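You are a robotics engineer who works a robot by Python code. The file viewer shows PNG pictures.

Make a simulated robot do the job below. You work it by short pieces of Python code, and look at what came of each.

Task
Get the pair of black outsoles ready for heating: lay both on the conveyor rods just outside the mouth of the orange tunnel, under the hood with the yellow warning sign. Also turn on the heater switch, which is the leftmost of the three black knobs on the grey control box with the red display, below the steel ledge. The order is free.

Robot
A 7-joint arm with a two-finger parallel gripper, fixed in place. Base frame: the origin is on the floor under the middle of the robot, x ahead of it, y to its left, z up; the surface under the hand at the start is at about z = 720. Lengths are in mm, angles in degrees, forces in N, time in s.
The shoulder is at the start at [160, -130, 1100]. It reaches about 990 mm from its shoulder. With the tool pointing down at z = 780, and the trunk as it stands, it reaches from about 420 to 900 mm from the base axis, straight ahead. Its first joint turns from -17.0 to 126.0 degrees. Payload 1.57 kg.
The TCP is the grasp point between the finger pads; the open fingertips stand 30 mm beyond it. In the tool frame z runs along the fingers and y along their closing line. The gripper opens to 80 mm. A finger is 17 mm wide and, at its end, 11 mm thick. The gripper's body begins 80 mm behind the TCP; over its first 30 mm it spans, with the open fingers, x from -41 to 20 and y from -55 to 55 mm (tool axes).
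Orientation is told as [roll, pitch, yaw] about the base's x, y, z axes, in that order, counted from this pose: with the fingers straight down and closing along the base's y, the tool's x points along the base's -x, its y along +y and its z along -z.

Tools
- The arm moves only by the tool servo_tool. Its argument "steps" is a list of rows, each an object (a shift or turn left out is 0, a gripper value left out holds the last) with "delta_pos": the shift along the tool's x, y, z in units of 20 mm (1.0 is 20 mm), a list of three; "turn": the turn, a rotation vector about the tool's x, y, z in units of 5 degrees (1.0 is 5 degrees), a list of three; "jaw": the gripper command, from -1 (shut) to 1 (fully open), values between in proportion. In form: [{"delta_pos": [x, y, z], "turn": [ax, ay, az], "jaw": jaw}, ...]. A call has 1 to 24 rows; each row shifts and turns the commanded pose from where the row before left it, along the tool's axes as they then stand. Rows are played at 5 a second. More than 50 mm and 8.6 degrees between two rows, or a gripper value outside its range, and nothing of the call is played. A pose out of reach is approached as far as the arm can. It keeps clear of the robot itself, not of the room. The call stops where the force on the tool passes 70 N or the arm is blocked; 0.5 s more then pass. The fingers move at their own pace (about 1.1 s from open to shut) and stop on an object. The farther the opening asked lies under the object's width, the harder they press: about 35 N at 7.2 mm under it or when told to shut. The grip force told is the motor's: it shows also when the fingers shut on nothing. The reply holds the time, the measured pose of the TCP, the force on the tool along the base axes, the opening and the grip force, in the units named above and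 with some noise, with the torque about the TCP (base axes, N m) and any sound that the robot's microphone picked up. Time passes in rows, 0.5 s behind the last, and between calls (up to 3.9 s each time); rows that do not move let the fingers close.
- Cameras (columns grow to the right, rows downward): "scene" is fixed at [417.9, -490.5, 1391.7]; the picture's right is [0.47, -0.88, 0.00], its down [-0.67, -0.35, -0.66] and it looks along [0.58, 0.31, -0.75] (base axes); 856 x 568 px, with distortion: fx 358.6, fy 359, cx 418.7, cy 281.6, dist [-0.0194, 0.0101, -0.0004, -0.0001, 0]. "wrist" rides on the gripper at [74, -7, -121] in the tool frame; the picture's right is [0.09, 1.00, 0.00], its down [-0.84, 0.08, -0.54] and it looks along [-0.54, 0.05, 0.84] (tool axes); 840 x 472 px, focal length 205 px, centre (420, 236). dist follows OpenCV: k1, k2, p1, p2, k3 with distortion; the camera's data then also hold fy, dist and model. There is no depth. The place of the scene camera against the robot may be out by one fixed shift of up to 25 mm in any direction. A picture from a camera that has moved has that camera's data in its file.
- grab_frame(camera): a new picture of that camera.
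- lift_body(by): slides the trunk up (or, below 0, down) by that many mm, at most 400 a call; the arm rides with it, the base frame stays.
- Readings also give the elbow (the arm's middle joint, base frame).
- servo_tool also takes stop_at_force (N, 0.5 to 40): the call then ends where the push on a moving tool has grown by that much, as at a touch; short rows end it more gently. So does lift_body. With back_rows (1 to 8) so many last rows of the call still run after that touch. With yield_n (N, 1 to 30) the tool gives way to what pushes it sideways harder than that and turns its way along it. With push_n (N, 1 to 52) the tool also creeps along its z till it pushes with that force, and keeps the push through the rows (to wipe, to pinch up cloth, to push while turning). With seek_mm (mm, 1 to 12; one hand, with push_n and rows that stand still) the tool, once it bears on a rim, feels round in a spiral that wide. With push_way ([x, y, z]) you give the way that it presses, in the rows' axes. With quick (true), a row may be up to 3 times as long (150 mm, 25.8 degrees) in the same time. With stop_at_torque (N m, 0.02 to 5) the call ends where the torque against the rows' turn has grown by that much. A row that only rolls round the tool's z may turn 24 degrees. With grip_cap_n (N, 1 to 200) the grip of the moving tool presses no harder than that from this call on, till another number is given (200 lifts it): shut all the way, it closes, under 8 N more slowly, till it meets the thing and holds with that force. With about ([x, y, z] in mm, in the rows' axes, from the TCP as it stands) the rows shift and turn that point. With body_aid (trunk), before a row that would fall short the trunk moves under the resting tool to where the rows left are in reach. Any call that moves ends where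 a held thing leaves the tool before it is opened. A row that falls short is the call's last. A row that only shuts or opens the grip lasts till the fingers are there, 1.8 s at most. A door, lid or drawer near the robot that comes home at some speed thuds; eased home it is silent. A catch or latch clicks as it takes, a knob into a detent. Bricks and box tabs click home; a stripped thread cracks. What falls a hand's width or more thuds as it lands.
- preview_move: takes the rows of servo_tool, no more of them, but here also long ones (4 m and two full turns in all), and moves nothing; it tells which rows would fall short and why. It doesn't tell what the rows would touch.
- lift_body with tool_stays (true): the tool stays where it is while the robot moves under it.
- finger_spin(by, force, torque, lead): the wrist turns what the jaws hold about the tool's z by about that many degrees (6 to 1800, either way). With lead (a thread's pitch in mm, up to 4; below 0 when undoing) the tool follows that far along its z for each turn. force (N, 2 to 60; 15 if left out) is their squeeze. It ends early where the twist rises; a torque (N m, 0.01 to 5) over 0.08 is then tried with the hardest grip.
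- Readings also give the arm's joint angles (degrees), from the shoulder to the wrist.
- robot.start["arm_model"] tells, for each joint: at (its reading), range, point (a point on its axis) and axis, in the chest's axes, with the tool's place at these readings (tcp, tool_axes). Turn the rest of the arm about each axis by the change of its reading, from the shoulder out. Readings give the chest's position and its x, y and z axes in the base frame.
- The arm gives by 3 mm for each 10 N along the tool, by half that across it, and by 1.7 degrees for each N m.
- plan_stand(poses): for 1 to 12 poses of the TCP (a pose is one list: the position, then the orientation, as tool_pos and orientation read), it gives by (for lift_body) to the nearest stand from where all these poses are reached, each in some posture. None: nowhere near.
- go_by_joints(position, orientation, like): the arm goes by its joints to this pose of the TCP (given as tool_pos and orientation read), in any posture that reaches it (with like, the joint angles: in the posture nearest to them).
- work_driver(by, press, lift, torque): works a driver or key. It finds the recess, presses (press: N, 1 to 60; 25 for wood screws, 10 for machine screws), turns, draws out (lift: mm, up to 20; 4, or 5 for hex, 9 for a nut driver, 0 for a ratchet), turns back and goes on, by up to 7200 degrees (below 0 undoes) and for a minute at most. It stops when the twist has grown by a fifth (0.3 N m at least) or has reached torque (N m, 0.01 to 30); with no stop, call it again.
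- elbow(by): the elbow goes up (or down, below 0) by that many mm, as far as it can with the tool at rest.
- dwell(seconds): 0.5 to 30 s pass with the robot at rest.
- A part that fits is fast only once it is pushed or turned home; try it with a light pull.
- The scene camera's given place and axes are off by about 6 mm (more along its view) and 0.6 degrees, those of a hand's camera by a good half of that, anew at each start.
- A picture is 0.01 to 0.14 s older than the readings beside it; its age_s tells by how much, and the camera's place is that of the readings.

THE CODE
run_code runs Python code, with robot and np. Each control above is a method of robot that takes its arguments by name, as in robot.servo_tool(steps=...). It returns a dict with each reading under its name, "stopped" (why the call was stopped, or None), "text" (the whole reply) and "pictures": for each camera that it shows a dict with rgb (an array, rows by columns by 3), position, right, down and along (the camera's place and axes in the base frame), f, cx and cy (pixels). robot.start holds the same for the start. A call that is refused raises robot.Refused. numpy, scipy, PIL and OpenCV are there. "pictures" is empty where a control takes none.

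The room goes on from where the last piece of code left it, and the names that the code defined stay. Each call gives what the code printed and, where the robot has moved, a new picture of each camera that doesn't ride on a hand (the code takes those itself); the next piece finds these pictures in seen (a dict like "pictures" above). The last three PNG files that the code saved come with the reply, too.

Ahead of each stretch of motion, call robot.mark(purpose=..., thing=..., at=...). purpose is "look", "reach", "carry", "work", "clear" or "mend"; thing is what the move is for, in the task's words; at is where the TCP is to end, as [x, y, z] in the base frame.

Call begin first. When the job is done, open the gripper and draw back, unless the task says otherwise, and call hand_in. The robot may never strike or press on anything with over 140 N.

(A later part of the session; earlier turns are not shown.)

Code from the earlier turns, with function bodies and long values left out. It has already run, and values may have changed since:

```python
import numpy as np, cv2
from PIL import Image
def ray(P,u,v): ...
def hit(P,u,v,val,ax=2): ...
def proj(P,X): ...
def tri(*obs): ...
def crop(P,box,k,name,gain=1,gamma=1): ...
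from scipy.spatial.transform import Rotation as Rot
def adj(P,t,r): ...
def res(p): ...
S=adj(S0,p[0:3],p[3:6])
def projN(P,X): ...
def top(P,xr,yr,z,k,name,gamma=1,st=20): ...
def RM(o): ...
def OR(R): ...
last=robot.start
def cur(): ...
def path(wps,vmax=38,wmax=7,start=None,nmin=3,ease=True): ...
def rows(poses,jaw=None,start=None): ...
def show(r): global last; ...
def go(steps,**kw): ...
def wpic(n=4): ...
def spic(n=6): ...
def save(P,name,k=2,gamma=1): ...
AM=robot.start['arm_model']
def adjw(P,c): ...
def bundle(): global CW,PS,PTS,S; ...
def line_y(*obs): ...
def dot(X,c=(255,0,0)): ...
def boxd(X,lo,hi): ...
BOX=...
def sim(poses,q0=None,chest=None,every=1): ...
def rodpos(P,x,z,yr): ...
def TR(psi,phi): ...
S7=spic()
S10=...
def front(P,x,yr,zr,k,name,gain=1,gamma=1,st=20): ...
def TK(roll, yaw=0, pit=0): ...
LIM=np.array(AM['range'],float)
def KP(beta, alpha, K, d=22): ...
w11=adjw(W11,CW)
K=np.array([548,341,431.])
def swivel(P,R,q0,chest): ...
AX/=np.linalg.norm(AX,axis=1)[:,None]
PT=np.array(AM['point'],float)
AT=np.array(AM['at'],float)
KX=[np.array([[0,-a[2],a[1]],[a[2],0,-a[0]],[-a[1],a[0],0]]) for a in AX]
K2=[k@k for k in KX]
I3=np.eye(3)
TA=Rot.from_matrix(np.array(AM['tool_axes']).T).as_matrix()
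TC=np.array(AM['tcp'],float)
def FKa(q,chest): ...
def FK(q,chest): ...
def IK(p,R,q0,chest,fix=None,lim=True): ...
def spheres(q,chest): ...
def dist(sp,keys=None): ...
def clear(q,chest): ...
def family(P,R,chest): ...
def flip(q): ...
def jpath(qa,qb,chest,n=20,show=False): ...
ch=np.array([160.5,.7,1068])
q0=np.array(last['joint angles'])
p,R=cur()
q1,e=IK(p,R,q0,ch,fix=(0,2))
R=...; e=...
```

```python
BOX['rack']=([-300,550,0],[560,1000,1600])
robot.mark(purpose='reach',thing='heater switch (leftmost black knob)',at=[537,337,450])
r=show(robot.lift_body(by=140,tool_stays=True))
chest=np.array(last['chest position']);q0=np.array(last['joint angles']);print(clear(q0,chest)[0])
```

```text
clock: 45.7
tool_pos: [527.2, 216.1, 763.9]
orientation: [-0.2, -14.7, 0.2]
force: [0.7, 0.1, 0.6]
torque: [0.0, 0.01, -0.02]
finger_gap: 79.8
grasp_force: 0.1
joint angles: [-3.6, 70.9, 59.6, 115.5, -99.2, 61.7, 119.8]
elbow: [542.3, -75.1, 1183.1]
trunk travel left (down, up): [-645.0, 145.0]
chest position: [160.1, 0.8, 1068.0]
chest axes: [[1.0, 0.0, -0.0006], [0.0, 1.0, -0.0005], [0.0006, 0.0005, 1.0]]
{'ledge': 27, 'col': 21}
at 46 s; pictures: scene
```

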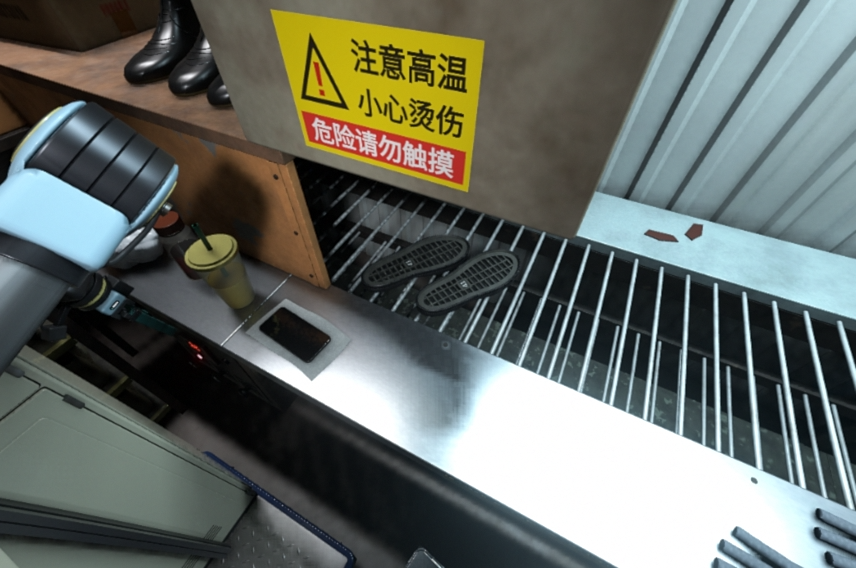

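```python
rng=np.random.default_rng(0)
def score(qa,qb,n=12):
    m=999;A=FK(qa,chest)[0];B=FK(qb,chest)[0];L=0;tp=A;dev=0
    for s in np.linspace(0,1,n+1):
        q=qa+(qb-qa)*s;a,h,pts=spheres(q,chest);m=min(m,min(dist(a+h).values()));t=FK(q,chest)[0];L+=np.linalg.norm(t-tp);tp=t
        u=np.clip((t-A)@(B-A)/((B-A)@(B-A)),0,1);dev=max(dev,np.linalg.norm(t-A-u*(B-A)))
    return m,round(L),round(dev)
def cands(n):
    out=[]
    for i in range(n):
        P=np.array([rng.uniform(500,545),rng.uniform(280,360),rng.uniform(520,720)]);b=rng.uniform(35,85);al=rng.uniform(-5,25);ro=rng.uniform(-35,35)
        R=KP(b,al,K)[1]@Rot.from_euler('z',ro,degrees=True).as_matrix()
        qb,e=IK(P,R,[-10,100,60,90,-130,60,130.],chest,fix=(0,rng.uniform(-12,8)),lim=False)
        if e<1 and qb[1]<150:
            if qb[5]>0:qb=flip(qb)
            if min(dist(sum(spheres(qb,chest)[:2],[])).values())>14:out.append((P,b,al,ro,qb))
    return out
CB=cands(900);print(len(CB))
rs=sorted([(score(q0,c[4]),i) for i,c in enumerate(CB)],key=lambda a:-a[0][0])
for s,i in rs[:6]:print(s,CB[i][0],np.round(CB[i][1:4]),CB[i][4].round())
print('two steps')
CA=[]
for P,b,al in [([510,330,760],35,2),([510,320,720],40,2),([515,320,700],45,3),([515,300,700],50,5),([520,290,690],60,8)]:
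    R=KP(b,al,K)[1];q=q0
    mm=999
    for pp,RR in path([(P,R)]):q,e=IK(pp,RR,q,chest);mm=min(mm,min(dist(sum(spheres(q,chest)[:2],[])).values()))
    print(P,b,al,q.round(),mm);CA.append(q)
    rs=sorted([(score(q,c[4]),i) for i,c in enumerate(CB) if c[0][2]<P[2]-60],key=lambda a:-min(a[0][0],18)+a[0][1]*.01)
    for s,i in rs[:3]:print('    ',s,CB[i][0],np.round(CB[i][1:4]),CB[i][4].round())
```

```text
80
(11, 171, 60) [507.1 285.8 718. ] [ 35.  -4. -29.] [  2.  77.  40. 113. -61. -19.  36.]
(0, 210, 79) [510.3 281.3 696.7] [37. -2. 14.] [  5.  82.  43. 113. -41. -15.  55.]
(-1, 207, 87) [537.6 282.1 715.8] [51.  2.  1.] [-10.  66.  31. 112. -35. -14.  57.]
(-2, 230, 79) [509.1 339.6 708.4] [37. -3. 18.] [ -3.  80.  43. 107. -43. -15.  68.]
(-7, 224, 78) [504.5 290.1 675.4] [36.  0. 10.] [ -2.  81.  36. 112. -47. -25.  61.]
(-18, 333, 128) [511.3 293.6 664.2] [39.  6. -6.] [  8.  93.  50. 112.  -4. -23.  -9.]
two steps
[510, 330, 760] 35 2 [  15.   99.   69.  115. -141.   26.  129.] 21
     (1, 255, 80) [509.9 357.9 659.4] [43.  1.  7.] [  4. 100.  60. 102.  38. -22. -40.]
     (0, 165, 71) [510.3 281.3 696.7] [37. -2. 14.] [  5.  82.  43. 113. -41. -15.  55.]
     (1, 342, 77) [501.2 296.6 609.6] [61. -1. -3.] [  4.  99.  59. 102.  61. -35. -70.]
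[510, 320, 720] 40 2 [  13.   99.   66.  113. -140.   26.  128.] 19
     (1, 335, 84) [501.2 296.6 609.6] [61. -1. -3.] [  4.  99.  59. 102.  61. -35. -70.]
     (0, 252, 88) [509.9 357.9 659.4] [43.  1.  7.] [  4. 100.  60. 102.  38. -22. -40.]
     (0, 366, 105) [503.5 355.2 598.6] [66.  0.  1.] [ -8. 100.  61.  92.  68. -39. -67.]
[515, 320, 700] 45 3 [  10.   98.   64.  111. -137.   29.  128.] 12
     (0, 344, 96) [501.2 296.6 609.6] [61. -1. -3.] [  4.  99.  59. 102.  61. -35. -70.]
     (0, 374, 115) [503.5 355.2 598.6] [66.  0.  1.] [ -8. 100.  61.  92.  68. -39. -67.]
     (-1, 484, 132) [505.2 312.  590.9] [67.  5. 10.] [  5. 115.  72.  99.  51. -57. -63.]
[515, 300, 700] 50 5 [  10.   94.   63.  114. -136.   34.  130.] 17
     (-4, 403, 131) [503.5 355.2 598.6] [66.  0.  1.] [ -8. 100.  61.  92.  68. -39. -67.]
     (-7, 370, 111) [501.2 296.6 609.6] [61. -1. -3.] [  4.  99.  59. 102.  61. -35. -70.]
     (-9, 510, 149) [505.2 312.  590.9] [67.  5. 10.] [  5. 115.  72.  99.  51. -57. -63.]
[520, 290, 690] 60 8 [   5.   89.   60.  113. -130.   40.  131.] 22
     (-13, 440, 151) [503.5 355.2 598.6] [66.  0.  1.] [ -8. 100.  61.  92.  68. -39. -67.]
     (-14, 405, 132) [501.2 296.6 609.6] [61. -1. -3.] [  4.  99.  59. 102.  61. -35. -70.]
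     (-19, 541, 171) [505.2 312.  590.9] [67.  5. 10.] [  5. 115.  72.  99.  51. -57. -63.]
at 46 s; pictures: none, as the robot has not moved
```

```python
from scipy.optimize import minimize
LO=np.array([b[0] for b in BOX.values()],float);HI=np.array([b[1] for b in BOX.values()],float)
def sd(q):
    a,h,_=spheres(q,chest);sp=a+h;Cn=np.array([c for c,r in sp])[:,None];r=np.array([r for c,r in sp])[:,None]
    D=np.maximum(LO-Cn,Cn-HI);return (np.linalg.norm(np.maximum(D,0),axis=2)+np.minimum(D.max(2),0)-r).min(1)
PG,RG=KP(78,29,K);tgt=np.array([525,320,560.])
def cost(qb):
    c=0;tp=FK(q0,chest)[0];L=0
    for s in np.linspace(.1,1,10):
        q=q0+(qb-q0)*s;c+=(np.maximum(0,21-sd(q))**2).sum();t=FK(q,chest)[0];L+=np.linalg.norm(t-tp);tp=t
    t,R,_=FK(qb,chest);L+=np.linalg.norm(t-tgt)
    ang=np.degrees(Rot.from_matrix(R.T@KP(72,20,K)[1]).magnitude())
    return c+.3*L+.6*ang+3*max(0,qb[5]+22)**2+.5*max(0,-50-qb[4])**2+max(0,-10-qb[0])**2
best=None
for x0 in ([2,77,40,113,-55,-22,36],[0,75,45,113,-30,-24,0],[-8,70,40,110,0,-24,-20]):
    o=minimize(cost,np.array(x0,float),method='BFGS',options=dict(maxiter=60,eps=.01))
    t,R,_=FK(o.x,chest);print(round(o.fun),o.x.round(),t,OR(R),R[:,2],R[:,0],score(q0,o.x,30))
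    if best is None or o.fun<best.fun:best=o
qB=best.x;jpath(q0,qB,chest,10,True)
```

```text
174 [ 24.  69.  33. 129. -52. -21.  45.] [540.   79.8 723.9] [46.9 -3.6 -7.1] [ 0.1  0.7 -0.7] [-1.   0.1 -0.1] (20, 202, 69)
198 [  5.  70.  38. 120. -52. -22. -63.] [523.7 247.  750.4] [-35.2 -42.4 135.6] [ 0.   0.8 -0.6] [ 0.5 -0.5 -0.7] (18, 175, 76)
211 [ -6.  68.  37. 112. -52. -22. -59.] [533.6 321.2 762.8] [-40.  -39.6 142.3] [ 0.   0.8 -0.6] [ 0.6 -0.5 -0.6] (18, 204, 78)
0.0 [527. 216. 763.] [ 0.3 -0.  -1. ] [ 544.  -72. 1182.] {'ledge': 27, 'col': 21}
0.1 [511. 198. 744.] [ 0.1  0.  -1. ] [ 546.  -91. 1182.] {'ledge': 38, 'col': 20}
0.2 [496. 182. 730.] [ 0.   0.1 -1. ] [ 547. -111. 1182.] {'col': 20}
0.3 [483. 170. 720.] [-0.1  0.2 -1. ] [ 548. -130. 1182.] {'col': 20}
0.4 [475. 160. 715.] [-0.2  0.3 -1. ] [ 547. -150. 1183.] {'col': 21}
0.5 [471. 151. 713.] [-0.2  0.4 -0.9] [ 545. -170. 1183.] {'col': 23}
0.6 [473. 144. 714.] [-0.2  0.5 -0.9] [ 543. -190. 1183.] {'col': 27}
0.7 [482. 134. 716.] [-0.2  0.6 -0.8] [ 539. -209. 1184.] {'ledge': 36, 'col': 37}
0.8 [497. 122. 719.] [-0.1  0.6 -0.8] [ 534. -229. 1184.] {'ledge': 28}
0.9 [517. 104. 722.] [ 0.   0.7 -0.7] [ 529. -248. 1185.] {'ledge': 22}
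1.0 [540.  80. 724.] [ 0.1  0.7 -0.7] [ 522. -267. 1185.] {'ledge': 21, 'box': 21}
at 46 s; pictures: none, as the robot has not moved
```

```python
def cost2(qb):
    c=0;tp=FK(q0,chest)[0];L=0
    for s in np.linspace(.1,1,10):
        q=q0+(qb-q0)*s;c+=2*(np.maximum(0,18.5-sd(q))**2).sum();t=FK(q,chest)[0];L+=np.linalg.norm(t-tp);tp=t
    t,R,_=FK(qb,chest);L+=np.linalg.norm(t-tgt)
    ang=np.degrees(Rot.from_matrix(R.T@KP(72,20,K)[1]).magnitude())
    return c+.3*L+.8*ang+3*max(0,qb[5]+20)**2+.2*max(0,-65-qb[4])**2+max(0,-10-qb[0])**2+.05*max(0,225-t[1])**2
best=None
for x0 in ([2,77,40,113,-61,-19,36],[0,75,42,115,-60,-22,10],[5,72,38,118,-55,-22,-20]):
    o=minimize(cost2,np.array(x0,float),method='BFGS',options=dict(maxiter=80,eps=.01))
    t,R,_=FK(o.x,chest);print(round(o.fun),o.x.round(),t,OR(R),R[:,2],R[:,0],score(q0,o.x,30))
    if best is None or o.fun<best.fun:best=o
qB=best.x;jpath(q0,qB,chest,10,True)
PBb,RBb,_=FK(qB,chest)
WD=[([530,270,665],KP(42,17,K)[1]),([528,305,590],KP(62,21,K)[1]),([532,326,515],KP(77,25,K)[1])]
PD=path(WD,vmax=30,wmax=6,start=(PBb,RBb));q=sim(PD,qB,chest)
```

```text
132 [  5.  71.  35. 117. -68. -20.  57.] [532.7 225.2 724.5] [ 50.3 -10.5  11.2] [-0.   0.8 -0.6] [-1.  -0.2 -0.2] (18, 133, 56)
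150 [  2.  73.  34. 116. -71. -20.  21.] [504.8 244.2 713.8] [ 38.9 -36.5  44. ] [-0.1  0.8 -0.6] [-0.6 -0.6 -0.6] (18, 133, 40)
145 [ -1.  54.  31. 121. -67. -20.  71.] [551.8 226.3 805. ] [ 44.5 -12.2   9.5] [ 0.   0.7 -0.7] [-1.  -0.2 -0.2] (18, 127, 38)
0.0 [527. 216. 763.] [ 0.3 -0.  -1. ] [ 544.  -72. 1182.] {'ledge': 27, 'col': 21}
0.1 [513. 216. 745.] [ 0.1  0.1 -1. ] [ 545.  -79. 1180.] {'ledge': 35, 'col': 19}
0.2 [500. 216. 731.] [ 0.1  0.1 -1. ] [ 546.  -86. 1179.] {'col': 18}
0.3 [489. 218. 721.] [-0.   0.2 -1. ] [ 547.  -93. 1177.] {'col': 19}
0.4 [482. 220. 714.] [-0.1  0.3 -1. ] [ 549. -100. 1176.] {'col': 21}
0.5 [479. 224. 711.] [-0.2  0.4 -0.9] [ 549. -107. 1174.] {'col': 25}
0.6 [480. 227. 710.] [-0.2  0.5 -0.9] [ 550. -114. 1173.] {'ledge': 36, 'col': 30}
0.7 [486. 230. 711.] [-0.2  0.5 -0.8] [ 551. -122. 1171.] {'ledge': 27, 'col': 36}
0.8 [497. 231. 714.] [-0.2  0.6 -0.8] [ 551. -129. 1170.] {'ledge': 21}
0.9 [513. 230. 719.] [-0.1  0.7 -0.7] [ 551. -137. 1169.] {'ledge': 19}
1.0 [533. 225. 724.] [-0.   0.8 -0.6] [ 551. -144. 1168.] {'ledge': 18, 'box': 18, 'cup': 38}
[532. 230. 720.] [ 50. -11.   9.] q [  2.  71.  32. 117. -60. -23.  53.] e0.0 elb [ 551. -125. 1172.] {'ledge': 16, 'box': 18}
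[532. 239. 710.] [ 50. -11.   4.] q [ -3.  70.  29. 118. -49. -30.  48.] e0.0 elb [ 549.  -93. 1172.] {'ledge': 6, 'box': 19, 'disp': 34}
[531. 250. 696.] [ 50. -11.  -2.] q [ -8.  71.  26. 118. -38. -36.  45.] e0.0 elb [ 546.  -61. 1166.] {'ledge': 0, 'col': 38, 'box': 21, 'disp': 20}
[531. 260. 681.] [ 49. -11.  -7.] q [-12.  73.  24. 118. -29. -41.  43.] e0.0 elb [ 543.  -33. 1155.] {'ledge': 8, 'col': 29, 'box': 17, 'disp': 6}
[530. 270. 664.] [ 49. -11. -13.] q [-15.  75.  24. 117. -21. -46.  41.] e0.0 elb [ 540.  -11. 1138.] {'ledge': 17, 'col': 20, 'box': 24, 'disp': 5}
[529. 281. 646.] [ 44. -13. -12.] q [-15.  77.  28. 114.  -9. -42.  29.] e0.0 elb [ 542.   -8. 1123.] {'ledge': 21, 'col': 17, 'box': 24, 'disp': 5}
[529. 291. 626.] [ 38. -15. -12.] q [-15.  81.  32. 111.   4. -41.  14.] e0.0 elb [ 543.   -5. 1100.] {'ledge': 23, 'col': 15, 'box': 24, 'disp': 5}
[528. 300. 603.] [ 33. -17. -11.] q [-15.  85.  37. 107.  17. -42.  -2.] e0.0 elb [ 544.   -3. 1071.] {'ledge': 25, 'col': 13, 'box': 24, 'disp': 5}
[528. 309. 579.] [ 27. -19. -10.] q [-15.  91.  41. 102.  28. -45. -16.] e0.0 elb [ 542.   -1. 1036.] {'ledge': 27, 'col': 11, 'box': 24, 'cup': 30, 'disp': 5}
[529. 317. 553.] [ 22. -22.  -8.] q [-15.  97.  47.  96.  35. -50. -30.] e0.0 elb [535.   0. 992.] {'ledge': 39, 'col': 10, 'box': 22, 'cup': 23, 'disp': 4}
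[531. 323. 528.] [ 17. -23.  -7.] q [-15. 104.  52.  90.  38. -56. -41.] e0.0 elb [524.  -0. 949.] {'col': 10, 'box': 20, 'cup': 32, 'disp': 17}
[532. 326. 515.] [ 14. -24.  -6.] q [-15. 108.  56.  86.  38. -59. -46.] e0.0 elb [515.  -1. 923.] {'col': 10, 'box': 19, 'disp': 17, 'kM': 34}
at 46 s; pictures: none, as the robot has not moved
```

```python
try:
    r=show(robot.go_by_joints(position=[float(a) for a in PBb],orientation=[float(a) for a in OR(RBb)],like=[float(a) for a in qB]))
except robot.Refused as e:print('refused',e)
chest=np.array(last['chest position']);print(qB.round(),clear(last['joint angles'],chest)[0])
def spheres(q,chest,hw=40):
    t,R,pts=FK(q,chest);w=pts[5];a=(pts[4]-w)/np.linalg.norm(pts[4]-w);u=(pts[2]-pts[1])/np.linalg.norm(pts[2]-pts[1])
    arm=[(w,42),(w+a*35,50),(w+a*70,35),(w+a*110,35),(w+a*160,48),(w+a*200,52),(w+a*250,56),(w+a*300,60),(pts[3],66),(pts[1]+u*320,58),(pts[1]+u*230,42),(w+R[:,2]*60,46)]
    hand=[(t+R@[0,0,-125],42),(t+R@[80,-7,-125],22)]+[(t+R@[x,y,z],0) for x in(-41,20) for y in(-55,-25,0,25,55) for z in(-80,-110)]+[(t+R@[x,y,z],0) for x in(-8.5,8.5) for y in(-hw,hw) for z in (30,-20)]
    return arm,hand,pts
WD=[([516,255,690],KP(42,10,K)[1]),([519,295,612],KP(60,13,K)[1]),([526,324,520],KP(76,18,K)[1])]
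PD=path(WD,vmax=28,wmax=5.5);q=sim(PD)
FIN=[KP(78,29,K)]+[KP(b,29,K) for b in range(72,17,-6)]
q=sim(FIN,q)
print(robot.preview_move(steps=rows(PD+FIN[::2]))['text'])
```

```text
clock: 48.4
tool_pos: [532.9, 225.9, 724.7]
orientation: [50.2, -10.5, 11.2]
force: [-1.1, 0.1, 0.3]
torque: [0.01, 0.0, -0.02]
finger_gap: 79.8
grasp_force: 0.1
joint angles: [6.3, 71.7, 36.1, 116.8, -65.4, -18.5, 54.3]
elbow: [552.6, -148.5, 1164.4]
trunk travel left (down, up): [-645.0, 145.0]
chest position: [160.1, 0.6, 1067.7]
chest axes: [[1.0, -0.0001, -0.0006], [0.0001, 1.0, -0.0003], [0.0006, 0.0003, 1.0]]
[  5.  71.  35. 117. -68. -20.  57.] {'ledge': 18, 'box': 18, 'cup': 39}
[530. 229. 723.] [ 50. -10.   9.] q [  4.  71.  34. 118. -60. -22.  52.] e0.0 elb [ 551. -134. 1170.] {'ledge': 17, 'box': 24}
[524. 235. 717.] [50. -9.  5.] q [ -1.  70.  31. 119. -50. -27.  49.] e0.0 elb [ 549. -106. 1177.] {'ledge': 13, 'box': 31}
[519. 243. 707.] [49. -8. -1.] q [ -5.  70.  28. 120. -40. -33.  47.] e0.0 elb [ 546.  -77. 1175.] {'ledge': 8, 'col': 31, 'box': 36}
[516. 252. 694.] [49. -7. -6.] q [ -9.  71.  26. 120. -32. -37.  46.] e0.0 elb [ 544.  -52. 1168.] {'ledge': 18, 'col': 21, 'box': 33, 'disp': 34}
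[516. 262. 679.] [45. -8. -7.] q [-14.  71.  24. 118. -25. -37.  45.] e0.0 elb [ 535.  -18. 1168.] {'ledge': 22, 'col': 18, 'box': 31, 'disp': 24}
[517. 274. 656.] [40. -9. -7.] q [-15.  74.  27. 115. -11. -33.  32.] e0.0 elb [ 537.  -10. 1150.] {'ledge': 23, 'col': 17, 'box': 30, 'disp': 21}
[518. 287. 631.] [ 35. -10.  -7.] q [-15.  78.  32. 111.   6. -30.  13.] e0.0 elb [ 541.   -6. 1121.] {'ledge': 23, 'col': 16, 'box': 30, 'disp': 19}
[519. 297. 606.] [ 30. -12.  -6.] q [-15.  83.  36. 106.  23. -32.  -6.] e0.0 elb [ 543.   -4. 1089.] {'ledge': 23, 'col': 16, 'box': 30, 'disp': 17}
[521. 307. 581.] [ 25. -13.  -6.] q [-15.  88.  40. 101.  35. -36. -21.] e0.0 elb [ 543.   -1. 1054.] {'ledge': 24, 'col': 15, 'box': 31, 'cup': 32, 'disp': 15}
[523. 315. 555.] [ 21. -15.  -5.] q [-15.  94.  45.  96.  42. -41. -34.] e0.0 elb [ 539.    0. 1013.] {'ledge': 32, 'col': 14, 'box': 31, 'cup': 21, 'disp': 12}
[525. 321. 532.] [ 17. -17.  -5.] q [-15. 100.  49.  90.  46. -47. -43.] e0.0 elb [531.   0. 974.] {'col': 14, 'box': 29, 'cup': 23, 'disp': 12}
[526. 324. 520.] [ 15. -17.  -4.] q [-15. 103.  52.  87.  46. -50. -48.] e0.0 elb [525.  -0. 952.] {'col': 14, 'box': 28, 'cup': 28, 'disp': 12}
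[537. 337. 450.] [ 14. -28.  -7.] q [-15. 125.  68.  73.  24. -62. -58.] e0.0 elb [461. -12. 825.] {'col': 10, 'box': 12, 'disp': 18, 'kM': 37}
[537. 335. 449.] [ 20. -27. -10.] q [-11. 126.  67.  75.  18. -59. -54.] e0.0 elb [463. -34. 818.] {'ledge': 34, 'col': 10, 'box': 12, 'disp': 18, 'kM': 33}
[537. 333. 449.] [ 27. -26. -13.] q [ -7. 128.  66.  78.  11. -55. -49.] e0.0 elb [461. -56. 808.] {'ledge': 31, 'col': 10, 'box': 12, 'disp': 18, 'kM': 29}
[537. 331. 448.] [ 33. -25. -15.] q [ -3. 130.  65.  79.   4. -50. -45.] e0.0 elb [455. -78. 797.] {'ledge': 31, 'col': 9, 'box': 12, 'disp': 18, 'kM': 27}
[537. 330. 447.] [ 40. -23. -18.] q [  1. 133.  65.  79.  -3. -46. -41.] e0.0 elb [445. -98. 783.] {'ledge': 37, 'col': 8, 'box': 12, 'disp': 18, 'kM': 26}
[537. 328. 445.] [ 46. -21. -20.] q [  5. 136.  65.  79. -12. -40. -37.] e0.0 elb [ 431. -117.  768.] {'col': 6, 'box': 12, 'disp': 18, 'kM': 25}
[537. 327. 444.] [ 52. -19. -22.] q [  9. 140.  66.  78. -21. -35. -32.] e0.0 elb [ 410. -133.  751.] {'col': 4, 'box': 12, 'disp': 18, 'kM': 14}
[537. 325. 442.] [ 58. -17. -24.] q [ 13. 145.  69.  76. -32. -28. -27.] e0.0 elb [ 383. -146.  731.] {'col': 1, 'box': 12, 'disp': 18, 'kM': 6}
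[537. 324. 441.] [ 63. -14. -26.] q [ 19. 152.  73.  73. -46. -19. -21.] e0.0 elb [ 343. -152.  708.] {'col': -4, 'box': 12, 'disp': 18, 'kM': 6}
[537. 323. 439.] [ 69. -11. -27.] q [ 20. 155.  76.  69. -75. -14.   6.] e0.0 elb [ 324. -149.  699.] {'col': -6, 'box': 12, 'disp': 18, 'kM': 6}
[537. 323. 437.] [ 74.  -9. -28.] q [ 16. 152.  72.  65. -98. -21.  37.] e0.0 elb [ 342. -143.  707.] {'col': -4, 'box': 12, 'disp': 18, 'kM': 6}
would fall short: row 13, 14, 15, 16, 17, 18 (row 13: the arm would meet the robot's body; short by 30.0 mm and 5.0 degrees; the last pose is in reach with the trunk moved by -100.0 mm; with body_aid the robot looks for a place from which the rows are in reach)
at 48 s; pictures: scene
```

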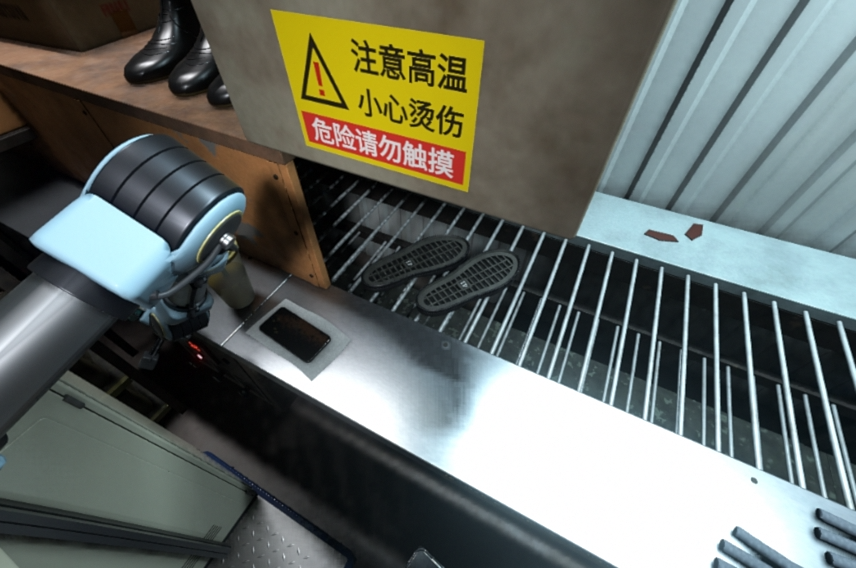

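```python
import re
def pv(poses):
    t=robot.preview_move(steps=rows(poses))['text'];return t[:175]
for al in (20,23,26,29):
    for b0 in (80,72,64):
        pre=path([WD[0],WD[1],([526,322,520],KP(b0-2,18,K)[1])],vmax=45,wmax=9,ease=False)
        fin=[KP(b,al,K) for b in np.arange(b0,b0-61,-10)]
        mid=[((pre[-1][0]+fin[0][0])/2,KP(b0-1,(18+al)/2,K)[1])]
        print(al,b0,'first',len(pre)+2,pv(pre+mid+fin))
```

```text
20 80 first 9 would fall short: row 9, 10, 11, 12, 13, 14, 15 (row 9: the arm would meet the robot's body; short by 26.0 mm and 1.0 degrees; the last pose is in reach with the trunk moved b
20 72 first 9 would fall short: row 11, 12, 13, 14, 15 (row 11: the arm would meet the robot's body; short by 4.0 mm and 10.0 degrees; the last pose is in reach with the trunk moved by -100
20 64 first 9 would fall short: row 11, 12, 13, 14, 15 (row 11: the arm would meet the robot's body; short by 2.0 mm and 5.0 degrees; the last pose is in reach with the trunk moved by -100.
23 80 first 9 would fall short: row 9, 10, 11, 12, 13, 14, 15 (row 9: the arm would meet the robot's body; short by 29.0 mm and 2.0 degrees; the last pose is in reach with the trunk moved b
23 72 first 9 would fall short: row 9, 10, 11, 12, 13, 14, 15 (row 9: the arm would meet the robot's body; short by 6.0 mm and 0.0 degrees; the last pose is in reach with the trunk moved by
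23 64 first 9 would fall short: row 11, 12, 13, 14, 15 (row 11: the arm would meet the robot's body; short by 5.0 mm and 12.0 degrees; the last pose is in reach with the trunk moved by -100
26 80 first 9 would fall short: row 9, 10, 11, 12, 13, 14, 15 (row 9: the arm would meet the robot's body; short by 32.0 mm and 4.0 degrees; the last pose is in reach with the trunk moved b
26 72 first 9 would fall short: row 9, 10, 11, 12, 13, 14, 15 (row 9: the arm would meet the robot's body; short by 12.0 mm and 1.0 degrees; the last pose is in reach with the trunk moved b
26 64 first 9 would fall short: row 10, 11, 12, 13, 14, 15 (row 10: the arm would meet the robot's body; short by 2.0 mm and 5.0 degrees; the last pose is in reach with the trunk moved by -
29 80 first 9 would fall short: row 9, 10, 11, 12, 13, 14, 15 (row 9: the arm would meet the robot's body; short by 35.0 mm and 5.0 degrees; the last pose is in reach with the trunk moved b
29 72 first 9 would fall short: row 9, 10, 11, 12, 13, 14, 15 (row 9: the arm would meet the robot's body; short by 18.0 mm and 3.0 degrees; the last pose is in reach with the trunk moved b
29 64 first 9 would fall short: row 9, 10, 11, 12, 13, 14, 15 (row 9: the arm would meet the robot's body; short by 6.0 mm and 1.0 degrees; the last pose is in reach with the trunk moved by
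at 48 s; pictures: scene
```

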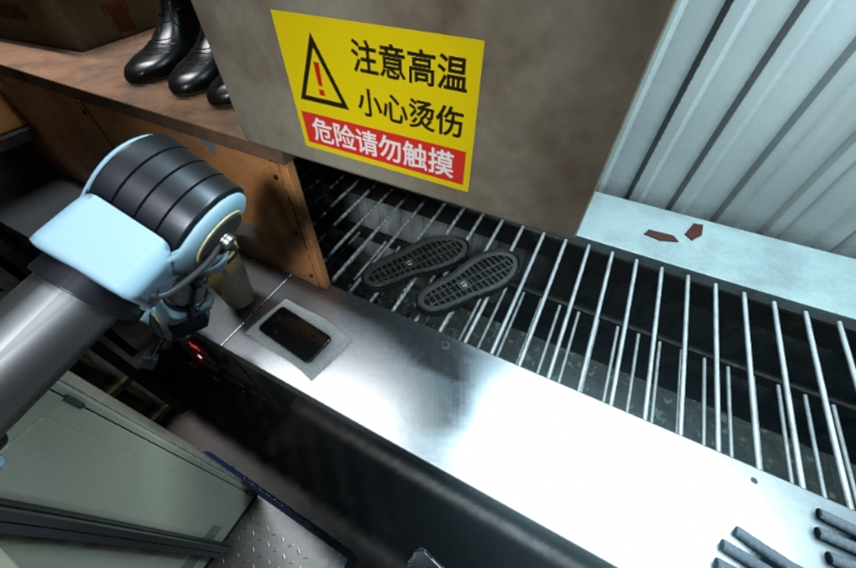

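```python
def pv2(poses):
    t=robot.preview_move(steps=rows(poses))['text'];return t.split('; the last')[0].replace('would fall short: ','')
for dz in (20,35,50,70,100):
  for al in (22,28):
    for b0 in (78,70):
        Kz=K+[0,0,dz]
        pre=path([WD[0],([519,295,612+dz*.5],WD[1][1]),([526,322,520+dz],KP(b0-2,18,K)[1])],vmax=45,wmax=9,ease=False)
        fin=[KP(b,al,Kz) for b in np.arange(b0,b0-61,-6)]
        mid=[((pre[-1][0]+fin[0][0])/2,KP(b0-1,(18+al)/2,K)[1])]
        print(dz,al,b0,'first',len(pre)+2,pv2(pre+mid+fin))
```

```text
20 22 78 first 9 row 9, 13, 16, 19 (row 9: the arm would meet the robot's body; short by 7.0 mm and 0.0 degrees
20 22 70 first 9 row 14, 19 (row 14: the arm would meet the robot's body; short by 2.0 mm and 5.0 degrees
20 28 78 first 9 row 9, 13, 19 (row 9: the arm would meet the robot's body; short by 18.0 mm and 3.0 degrees
20 28 70 first 9 row 12, 14, 16, 18, 19 (row 12: the arm would meet the robot's body; short by 2.0 mm and 5.0 degrees
35 22 78 first 9 row 13, 16, 19 (row 13: the arm would meet the robot's body; short by 2.0 mm and 6.0 degrees
35 22 70 first 8 row 14, 16, 17, 18 (row 14: the arm would meet the robot's body; short by 2.0 mm and 6.0 degrees
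35 28 78 first 9 row 9, 13, 19 (row 9: the arm would meet the robot's body; short by 9.0 mm and 1.0 degrees
35 28 70 first 8 row 12, 14, 17, 18 (row 12: the arm would meet the robot's body; short by 2.0 mm and 6.0 degrees
50 22 78 first 9 every row is in reach
50 22 70 first 8 row 12, 15, 18 (row 12: the arm would meet the robot's body; short by 2.0 mm and 5.0 degrees
50 28 78 first 9 row 14, 18 (row 14: the arm would meet the robot's body; short by 2.0 mm and 6.0 degrees
50 28 70 first 8 row 12, 15, 17, 18 (row 12: the arm would meet the robot's body; short by 2.0 mm and 6.0 degrees
70 22 78 first 9 row 13, 17 (row 13: the arm would meet the robot's body; short by 1.0 mm and 3.0 degrees; another posture of the arm reaches the last pose; with body_aid the robot looks for a place from which the rows are in reach)
70 22 70 first 8 row 16 (row 16: the arm would meet the robot's body; short by 2.0 mm and 6.0 degrees; another posture of the arm reaches the last pose; with body_aid the robot looks for a place from which the rows are in reach)
70 28 78 first 9 row 18 (row 18: the arm would meet the robot's body; short by 2.0 mm and 5.0 degrees; another posture of the arm reaches the last pose; with body_aid the robot looks for a place from which the rows are in reach)
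70 28 70 first 8 row 13, 17 (row 13: the arm would meet the robot's body; short by 2.0 mm and 6.0 degrees
100 22 78 first 9 row 15 (row 15: the arm would meet the robot's body; short by 2.0 mm and 6.0 degrees; another posture of the arm reaches the last pose; with body_aid the robot looks for a place from which the rows are in reach)
100 22 70 first 8 row 18 (row 18: the arm would meet the robot's body; short by 1.0 mm and 3.0 degrees; another posture of the arm reaches the last pose; with body_aid the robot looks for a place from which the rows are in reach)
100 28 78 first 9 row 15 (row 15: the arm would meet the robot's body; short by 2.0 mm and 6.0 degrees; another posture of the arm reaches the last pose; with body_aid the robot looks for a place from which the rows are in reach)
100 28 70 first 8 every row is in reach
at 48 s; pictures: scene
```

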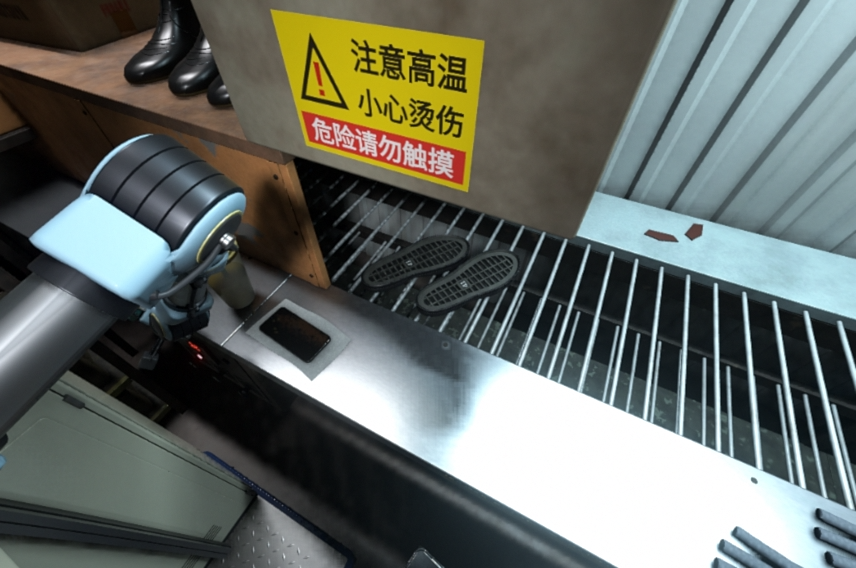

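```python
def overlay(P,q,ch,box,k,name):
    x0,y0,x1,y1=box
    im=cv2.resize(P['rgb'][y0:y1,x0:x1].astype(np.uint8),None,fx=k,fy=k,interpolation=cv2.INTER_CUBIC)
    t,R,pts,ax=FKa(np.array(q,float),np.array(ch,float));w=pts[5];a=(pts[4]-w)/np.linalg.norm(pts[4]-w);e=ax[3];n=np.cross(a,e)
    def pl(X,c):
        u=np.array([(proj(S,x)+.5-[x0,y0])*k for x in X]).astype(np.int32);cv2.polylines(im,[u],True,c,1)
    th=np.linspace(0,2*np.pi,40)
    for s in(-45,45):pl([pts[3]+e*s+55*(np.cos(u)*a+np.sin(u)*n) for u in th],(255,0,0))
    for d,h,c in((160,36,(0,255,0)),(230,40,(255,255,0)),(290,44,(255,0,255))):pl([w+a*d+e*i*h+n*j*h for i,j in((1,1),(1,-1),(-1,-1),(-1,1))],c)
    print('elbow along/off',(pts[3]-w)@a,(pts[3]-w)@n,(pts[3]-w)@e)
    Image.fromarray(im).save(name)
S12=spic()
overlay(S12,last['joint angles'],chest,(0,100,300,400),4,'a.png')
overlay(S10,[34.9,63.0,50.5,73.9,-65.4,55.4,-120.2],[161.3,.9,928.6],(100,190,450,530),3,'b.png')
overlay(S7,[22.9,64.9,52.0,70.0,-61.3,63.2,-113.2],[161.3,1,928.4],(90,160,420,480),3,'c.png')
```

```text
elbow along/off 357.24723874819074 38.97769103269885 -0.028016693367450204
elbow along/off 357.24723874819057 38.97769103269896 -0.028016693367661764
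elbow along/off 357.247193647101 38.97782377376055 -0.02416720325127944
at 48 s; pictures: a.png, b.png, c.png
```

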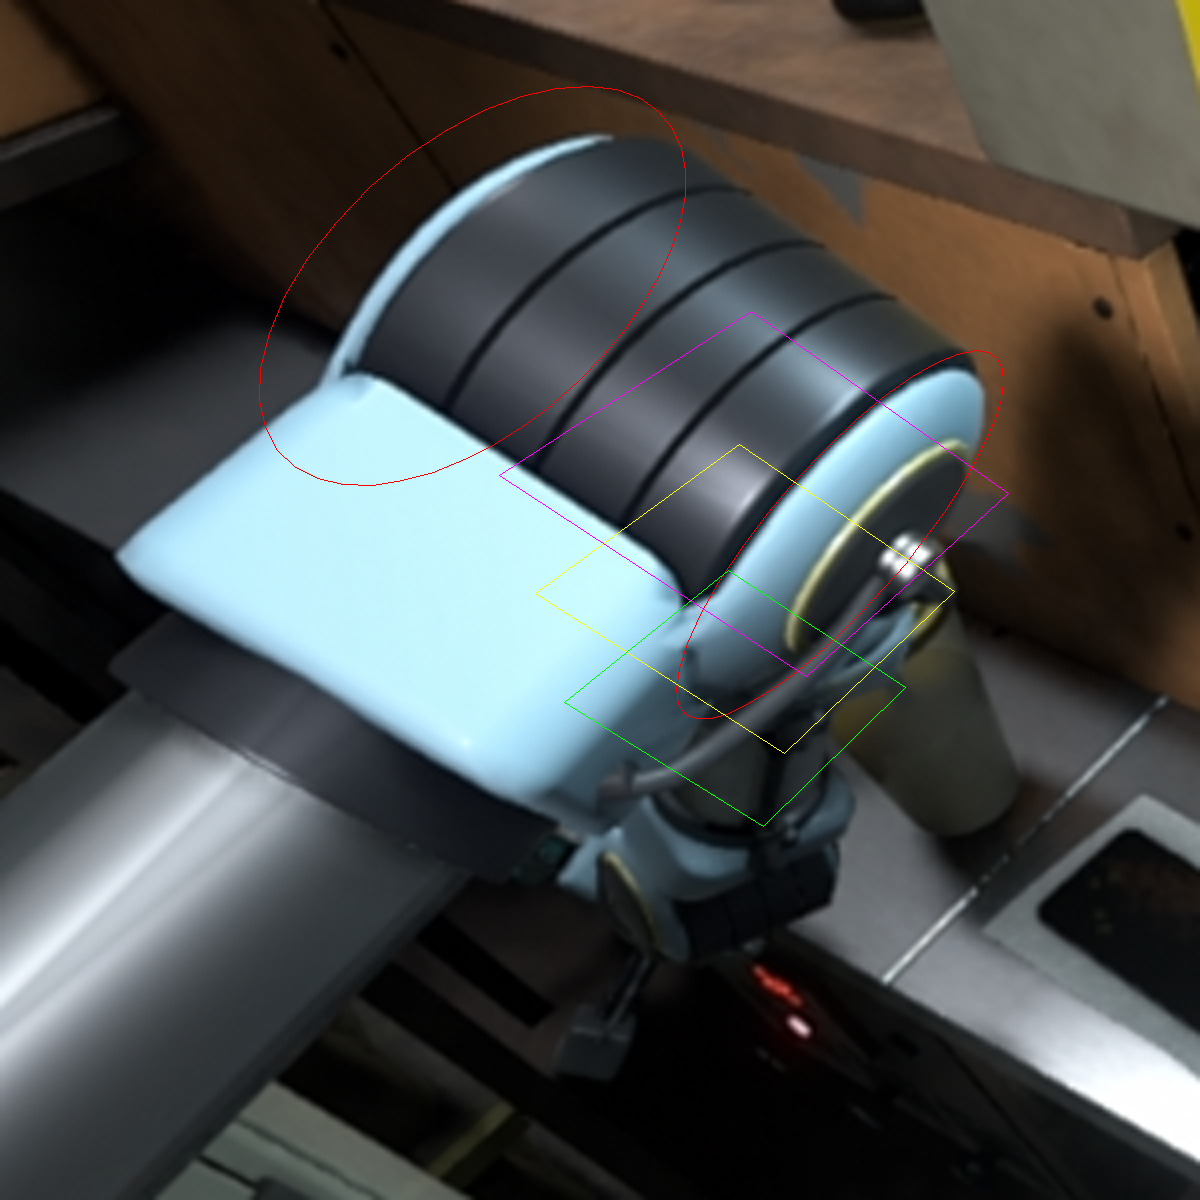

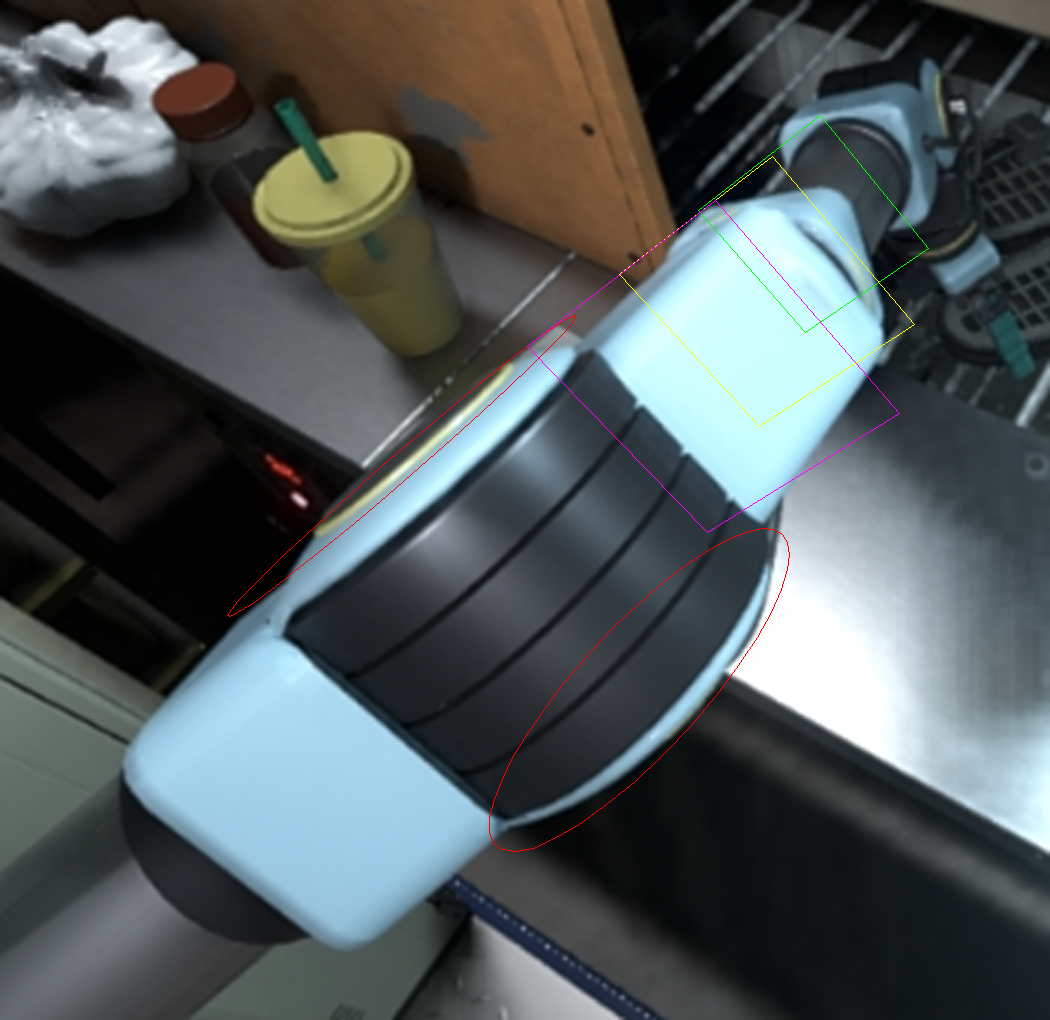

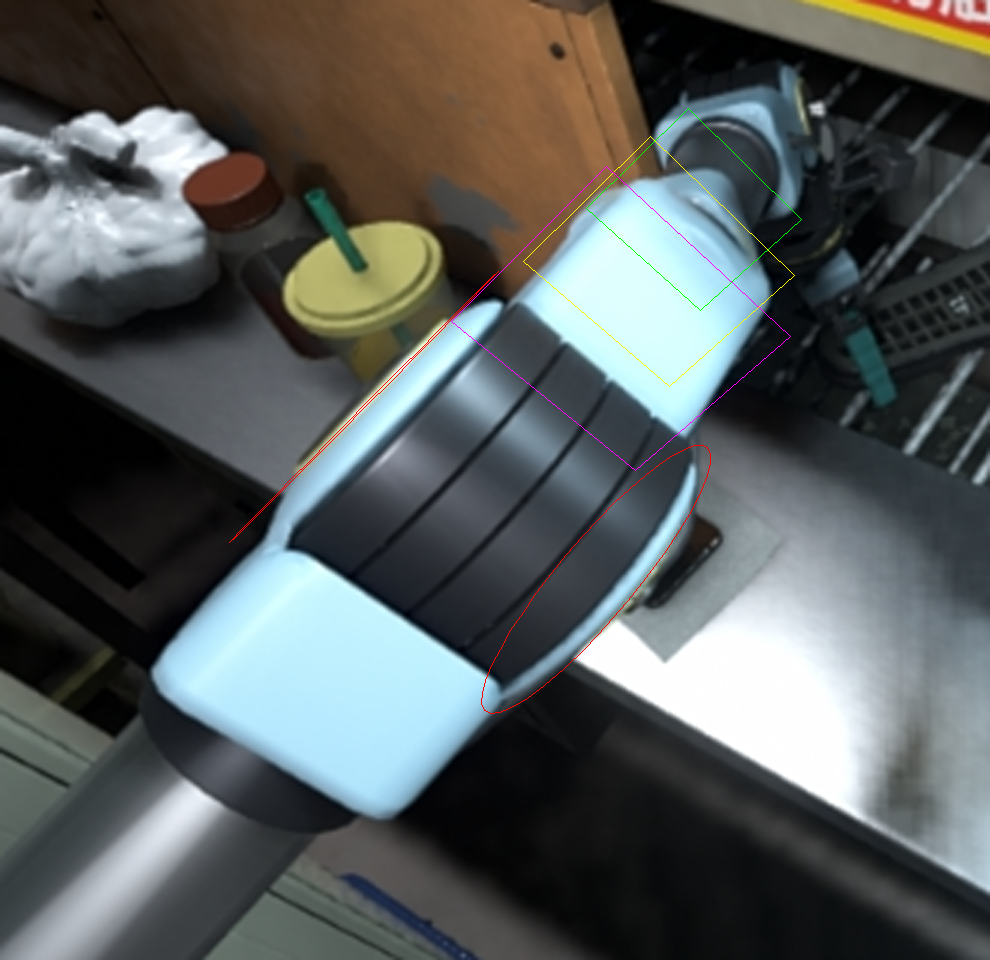

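```python
def armpts(q,ch):
    t,R,pts,ax=FKa(np.array(q,float),np.array(ch,float));w=pts[5];a=(pts[4]-w)/np.linalg.norm(pts[4]-w);e=ax[3];n=np.cross(a,e)
    th=np.linspace(0,2*np.pi,16,endpoint=False);c,s=np.cos(th)[:,None],np.sin(th)[:,None];X=[]
    sq=lambda v:np.sign(v)*np.abs(v)**.55
    for k in(-45,0,45):X.append(pts[3]+e*k+53*(c*a+s*n))
    for d in np.arange(200,331,13):X.append(w+a*d+n*(d-200)*.28+41*(sq(c)*e+sq(s)*n))
    for d in np.arange(60,200,15):X.append(w+a*d+33*(c*e+s*n))
    u=(pts[3]-pts[1])/np.linalg.norm(pts[3]-pts[1]);m=np.cross(u,e)
    for d in np.arange(30,130,15):X.append(pts[3]-u*d+48*(sq(c)*e+sq(s)*m))
    return np.vstack(X)
def bd(X,k):
    D=np.maximum(np.array(BOX[k][0])-X,X-np.array(BOX[k][1]));return round(float((np.linalg.norm(np.maximum(D,0),axis=1)+np.minimum(D.max(1),0)).min()))
for cz in (1030,1018,1005):
  for al in (23,28):
    ch=np.array([160.1,.6,cz]);print('chest',cz,'alpha',al)
    for b in (78,63,48,33,18):
        f=family(*KP(b,al,K),ch)
        print('   ',b,' '.join('q3=%d:L%d/C%d'%(o[0][2],bd(armpts(o[0],ch),'ledge'),bd(armpts(o[0],ch),'col')) for o in f[:6]))
```

```text
chest 1030 alpha 23
    78 q3=64:L35/C56 q3=70:L32/C57 q3=76:L36/C56 q3=82:L47/C44 q3=88:L63/C27 q3=94:L80/C11
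    63 q3=46:L32/C58 q3=52:L22/C66 q3=58:L29/C53 q3=64:L27/C56 q3=70:L39/C51 q3=76:L54/C43
    48 q3=40:L18/C62 q3=46:L21/C57 q3=52:L22/C56 q3=58:L27/C59 q3=64:L46/C47 q3=70:L63/C46
    33 q3=34:L16/C65 q3=40:L19/C61 q3=46:L25/C57 q3=52:L35/C54 q3=58:L52/C51 q3=64:L79/C41
    18 q3=28:L31/C54 q3=34:L33/C52 q3=40:L32/C57 q3=46:L47/C46 q3=52:L55/C43
chest 1030 alpha 28
    78 q3=64:L41/C44 q3=70:L43/C39 q3=76:L51/C37 q3=82:L62/C29 q3=88:L75/C16 q3=94:L88/C6
    63 q3=52:L34/C42 q3=58:L34/C41 q3=64:L42/C38 q3=70:L54/C32 q3=76:L62/C30 q3=82:L89/C24
    48 q3=40:L26/C50 q3=46:L28/C46 q3=52:L31/C44 q3=58:L41/C40 q3=64:L52/C28 q3=70:L74/C32
    33 q3=34:L30/C44 q3=40:L33/C40 q3=46:L38/C36 q3=52:L46/C38 q3=58:L56/C27 q3=64:L84/C26
    18 q3=34:L39/C44 q3=40:L43/C41 q3=46:L54/C34 q3=52:L58/C31 q3=58:L80/C32
chest 1018 alpha 23
    78 q3=64:L30/C59 q3=70:L31/C54 q3=76:L36/C53 q3=82:L52/C41 q3=88:L57/C34 q3=94:L74/C18
    63 q3=46:L28/C65 q3=52:L22/C62 q3=58:L22/C61 q3=64:L27/C53 q3=70:L38/C49 q3=76:L47/C48
    48 q3=40:L15/C65 q3=46:L13/C65 q3=52:L14/C64 q3=58:L26/C57 q3=64:L43/C51 q3=70:L63/C44
    33 q3=34:L14/C64 q3=40:L13/C65 q3=46:L21/C57 q3=52:L34/C52 q3=58:L44/C46 q3=64:L75/C42
    18 q3=28:L25/C60 q3=34:L24/C62 q3=40:L29/C59 q3=46:L37/C57 q3=52:L48/C47
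chest 1018 alpha 28
    78 q3=64:L40/C41 q3=70:L39/C42 q3=76:L46/C41 q3=82:L54/C35 q3=88:L70/C19 q3=94:L92/C3
    63 q3=52:L28/C50 q3=58:L30/C43 q3=64:L41/C35 q3=70:L47/C36 q3=76:L56/C29 q3=82:L85/C26
    48 q3=40:L25/C47 q3=46:L24/C49 q3=52:L30/C41 q3=58:L41/C38 q3=64:L44/C32 q3=70:L74/C25
    33 q3=34:L25/C48 q3=40:L24/C49 q3=46:L29/C46 q3=52:L42/C40 q3=58:L49/C27 q3=64:L85/C23
    18 q3=34:L38/C41 q3=40:L41/C38 q3=46:L46/C40 q3=52:L51/C30 q3=58:L81/C25 q3=64:L124/C16
chest 1005 alpha 23
    78 q3=64:L29/C55 q3=70:L26/C56 q3=76:L32/C56 q3=82:L44/C46 q3=88:L57/C34 q3=94:L72/C20
    63 q3=46:L25/C61 q3=52:L18/C63 q3=58:L22/C58 q3=64:L19/C61 q3=70:L34/C52 q3=76:L41/C46
    48 q3=40:L11/C66 q3=46:L9/C68 q3=52:L14/C61 q3=58:L23/C59 q3=64:L36/C56 q3=70:L58/C43
    33 q3=34:L14/C61 q3=40:L13/C62 q3=46:L18/C59 q3=52:L27/C57 q3=58:L37/C50 q3=64:L69/C43
    18 q3=28:L19/C64 q3=34:L20/C62 q3=40:L24/C60 q3=46:L36/C55 q3=52:L39/C55 q3=58:L72/C42
chest 1005 alpha 28
    78 q3=64:L37/C43 q3=70:L39/C39 q3=76:L46/C38 q3=82:L49/C28 q3=88:L68/C19 q3=94:L86/C9
    63 q3=52:L27/C47 q3=58:L26/C46 q3=64:L32/C44 q3=70:L39/C34 q3=76:L51/C34 q3=82:L79/C26
    48 q3=40:L22/C50 q3=46:L24/C46 q3=52:L22/C50 q3=58:L32/C48 q3=64:L36/C38 q3=70:L69/C30
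    33 q3=34:L25/C45 q3=40:L24/C46 q3=46:L27/C44 q3=52:L40/C39 q3=58:L40/C38 q3=64:L80/C28
    18 q3=34:L31/C46 q3=40:L34/C44 q3=46:L38/C39 q3=52:L46/C30 q3=58:L76/C26 q3=64:L122/C24
at 48 s; pictures: none, as the robot has not moved
```

```python
WD=[([513,238,712],KP(40,6,K)[1]),([514,268,672],KP(50,11,K)[1]),([520,300,628],KP(64,14,K)[1]),([526,324,585],KP(76,18,K)[1])]
PD=path(WD,vmax=26,wmax=5.5);q=sim(PD)
t=pv2(PD);print(t)
print(clear(q,chest-[0,0,32])[0],clear(q,chest-[0,0,65])[0])
```

```text
[529. 226. 724.] [ 50. -10.   9.] q [  5.  71.  35. 118. -61. -21.  53.] e0.0 elb [ 551. -141. 1169.] {'ledge': 18, 'box': 26}
[521. 228. 722.] [50. -8.  5.] q [  2.  70.  32. 120. -53. -26.  51.] e0.0 elb [ 549. -122. 1176.] {'ledge': 17, 'box': 34}
[515. 232. 718.] [50. -6.  0.] q [ -1.  70.  30. 121. -45. -30.  50.] e0.0 elb [ 548. -104. 1178.] {'ledge': 14, 'col': 31}
[513. 238. 712.] [50. -4. -5.] q [ -3.  70.  29. 122. -39. -33.  50.] e0.0 elb [ 547.  -88. 1175.] {'ledge': 19, 'col': 23}
[513. 250. 696.] [46. -6. -6.] q [-11.  69.  26. 121. -29. -34.  47.] e0.0 elb [ 538.  -41. 1182.] {'ledge': 22, 'col': 19, 'box': 39, 'disp': 38}
[514. 266. 674.] [41. -8. -7.] q [-15.  70.  26. 118. -17. -33.  38.] e0.0 elb [ 533.  -12. 1170.] {'ledge': 25, 'col': 15, 'box': 35, 'disp': 25}
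[515. 279. 658.] [ 36. -10.  -7.] q [-15.  73.  30. 115.   0. -31.  21.] e0.0 elb [ 536.   -9. 1152.] {'ledge': 25, 'col': 14, 'box': 33, 'disp': 22}
[518. 290. 642.] [ 31. -11.  -7.] q [-15.  77.  34. 111.  19. -31.   2.] e0.0 elb [ 539.   -5. 1131.] {'ledge': 24, 'col': 15, 'box': 31, 'disp': 19}
[520. 301. 626.] [ 26. -13.  -6.] q [-15.  81.  39. 107.  35. -34. -16.] e0.0 elb [ 542.   -3. 1104.] {'ledge': 24, 'col': 15, 'box': 31, 'disp': 16}
[523. 312. 609.] [ 21. -15.  -6.] q [-15.  86.  44. 102.  45. -40. -30.] e0.0 elb [ 542.    1. 1071.] {'ledge': 24, 'col': 15, 'box': 31, 'disp': 13}
[525. 320. 593.] [ 17. -17.  -5.] q [-15.  91.  49.  98.  51. -47. -40.] e0.0 elb [ 541.    3. 1037.] {'ledge': 24, 'col': 14, 'box': 29, 'cup': 30, 'disp': 10}
[526. 324. 585.] [ 15. -17.  -4.] q [-15.  94.  51.  95.  52. -51. -45.] e0.0 elb [ 538.    3. 1016.] {'ledge': 24, 'col': 14, 'box': 28, 'cup': 22, 'disp': 10}
every row is in reach
{'ledge': 33, 'col': 14, 'box': 28, 'cup': 16, 'disp': 10} {'col': 14, 'box': 28, 'cup': 16, 'disp': 12}
at 48 s; pictures: scene
```

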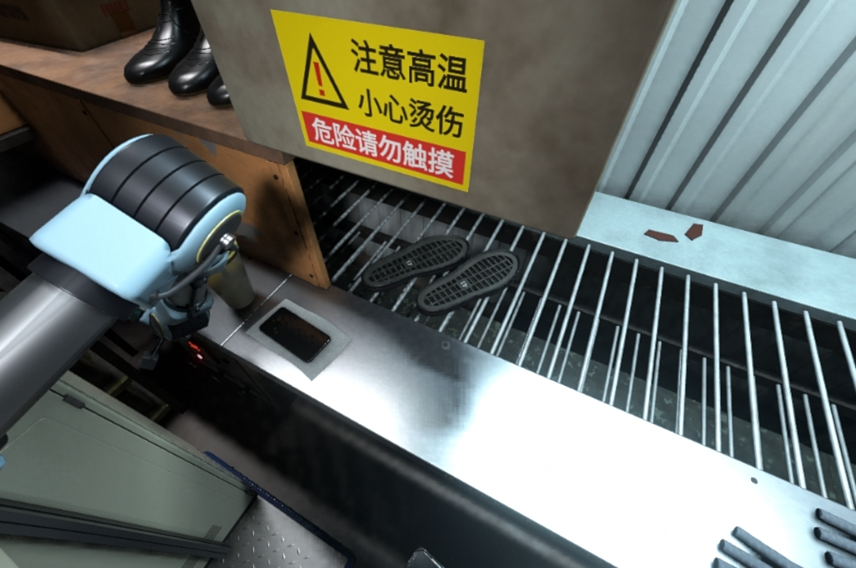

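```python
r=go(rows(PD,0.4))
chest=np.array(last['chest position']);print(clear(last['joint angles'],chest)[0],clear(last['joint angles'],chest-[0,0,65])[0])
W13=wpic(8);save(W13,'a.png',gamma=.6)
front(adjw(W13,CW),573,(180,430),(370,620),4,'b.png',2.5,.6)
```

```text
clock: 51.4
tool_pos: [525.0, 325.1, 586.6]
orientation: [14.5, -17.2, -4.7]
force: [-0.4, -0.6, 0.6]
torque: [0.0, -0.04, 0.0]
finger_gap: 56.3
grasp_force: 0.1
joint angles: [-14.9, 94.5, 51.8, 95.1, 51.8, -51.4, -45.1]
elbow: [533.2, 3.4, 1016.3]
joints allow a turn about the tool's z of: [90.0, -120.0]
trunk travel left (down, up): [-645.0, 145.0]
chest position: [161.3, 0.6, 1072.2]
chest axes: [[1.0, 0.0, -0.0006], [0.0, 1.0, -0.0006], [0.0006, 0.0006, 1.0]]
{'ledge': 24, 'col': 14, 'box': 28, 'cup': 22, 'disp': 11} {'col': 14, 'box': 28, 'cup': 16, 'disp': 12}
at 51 s; pictures: scene, a.png, b.png
```

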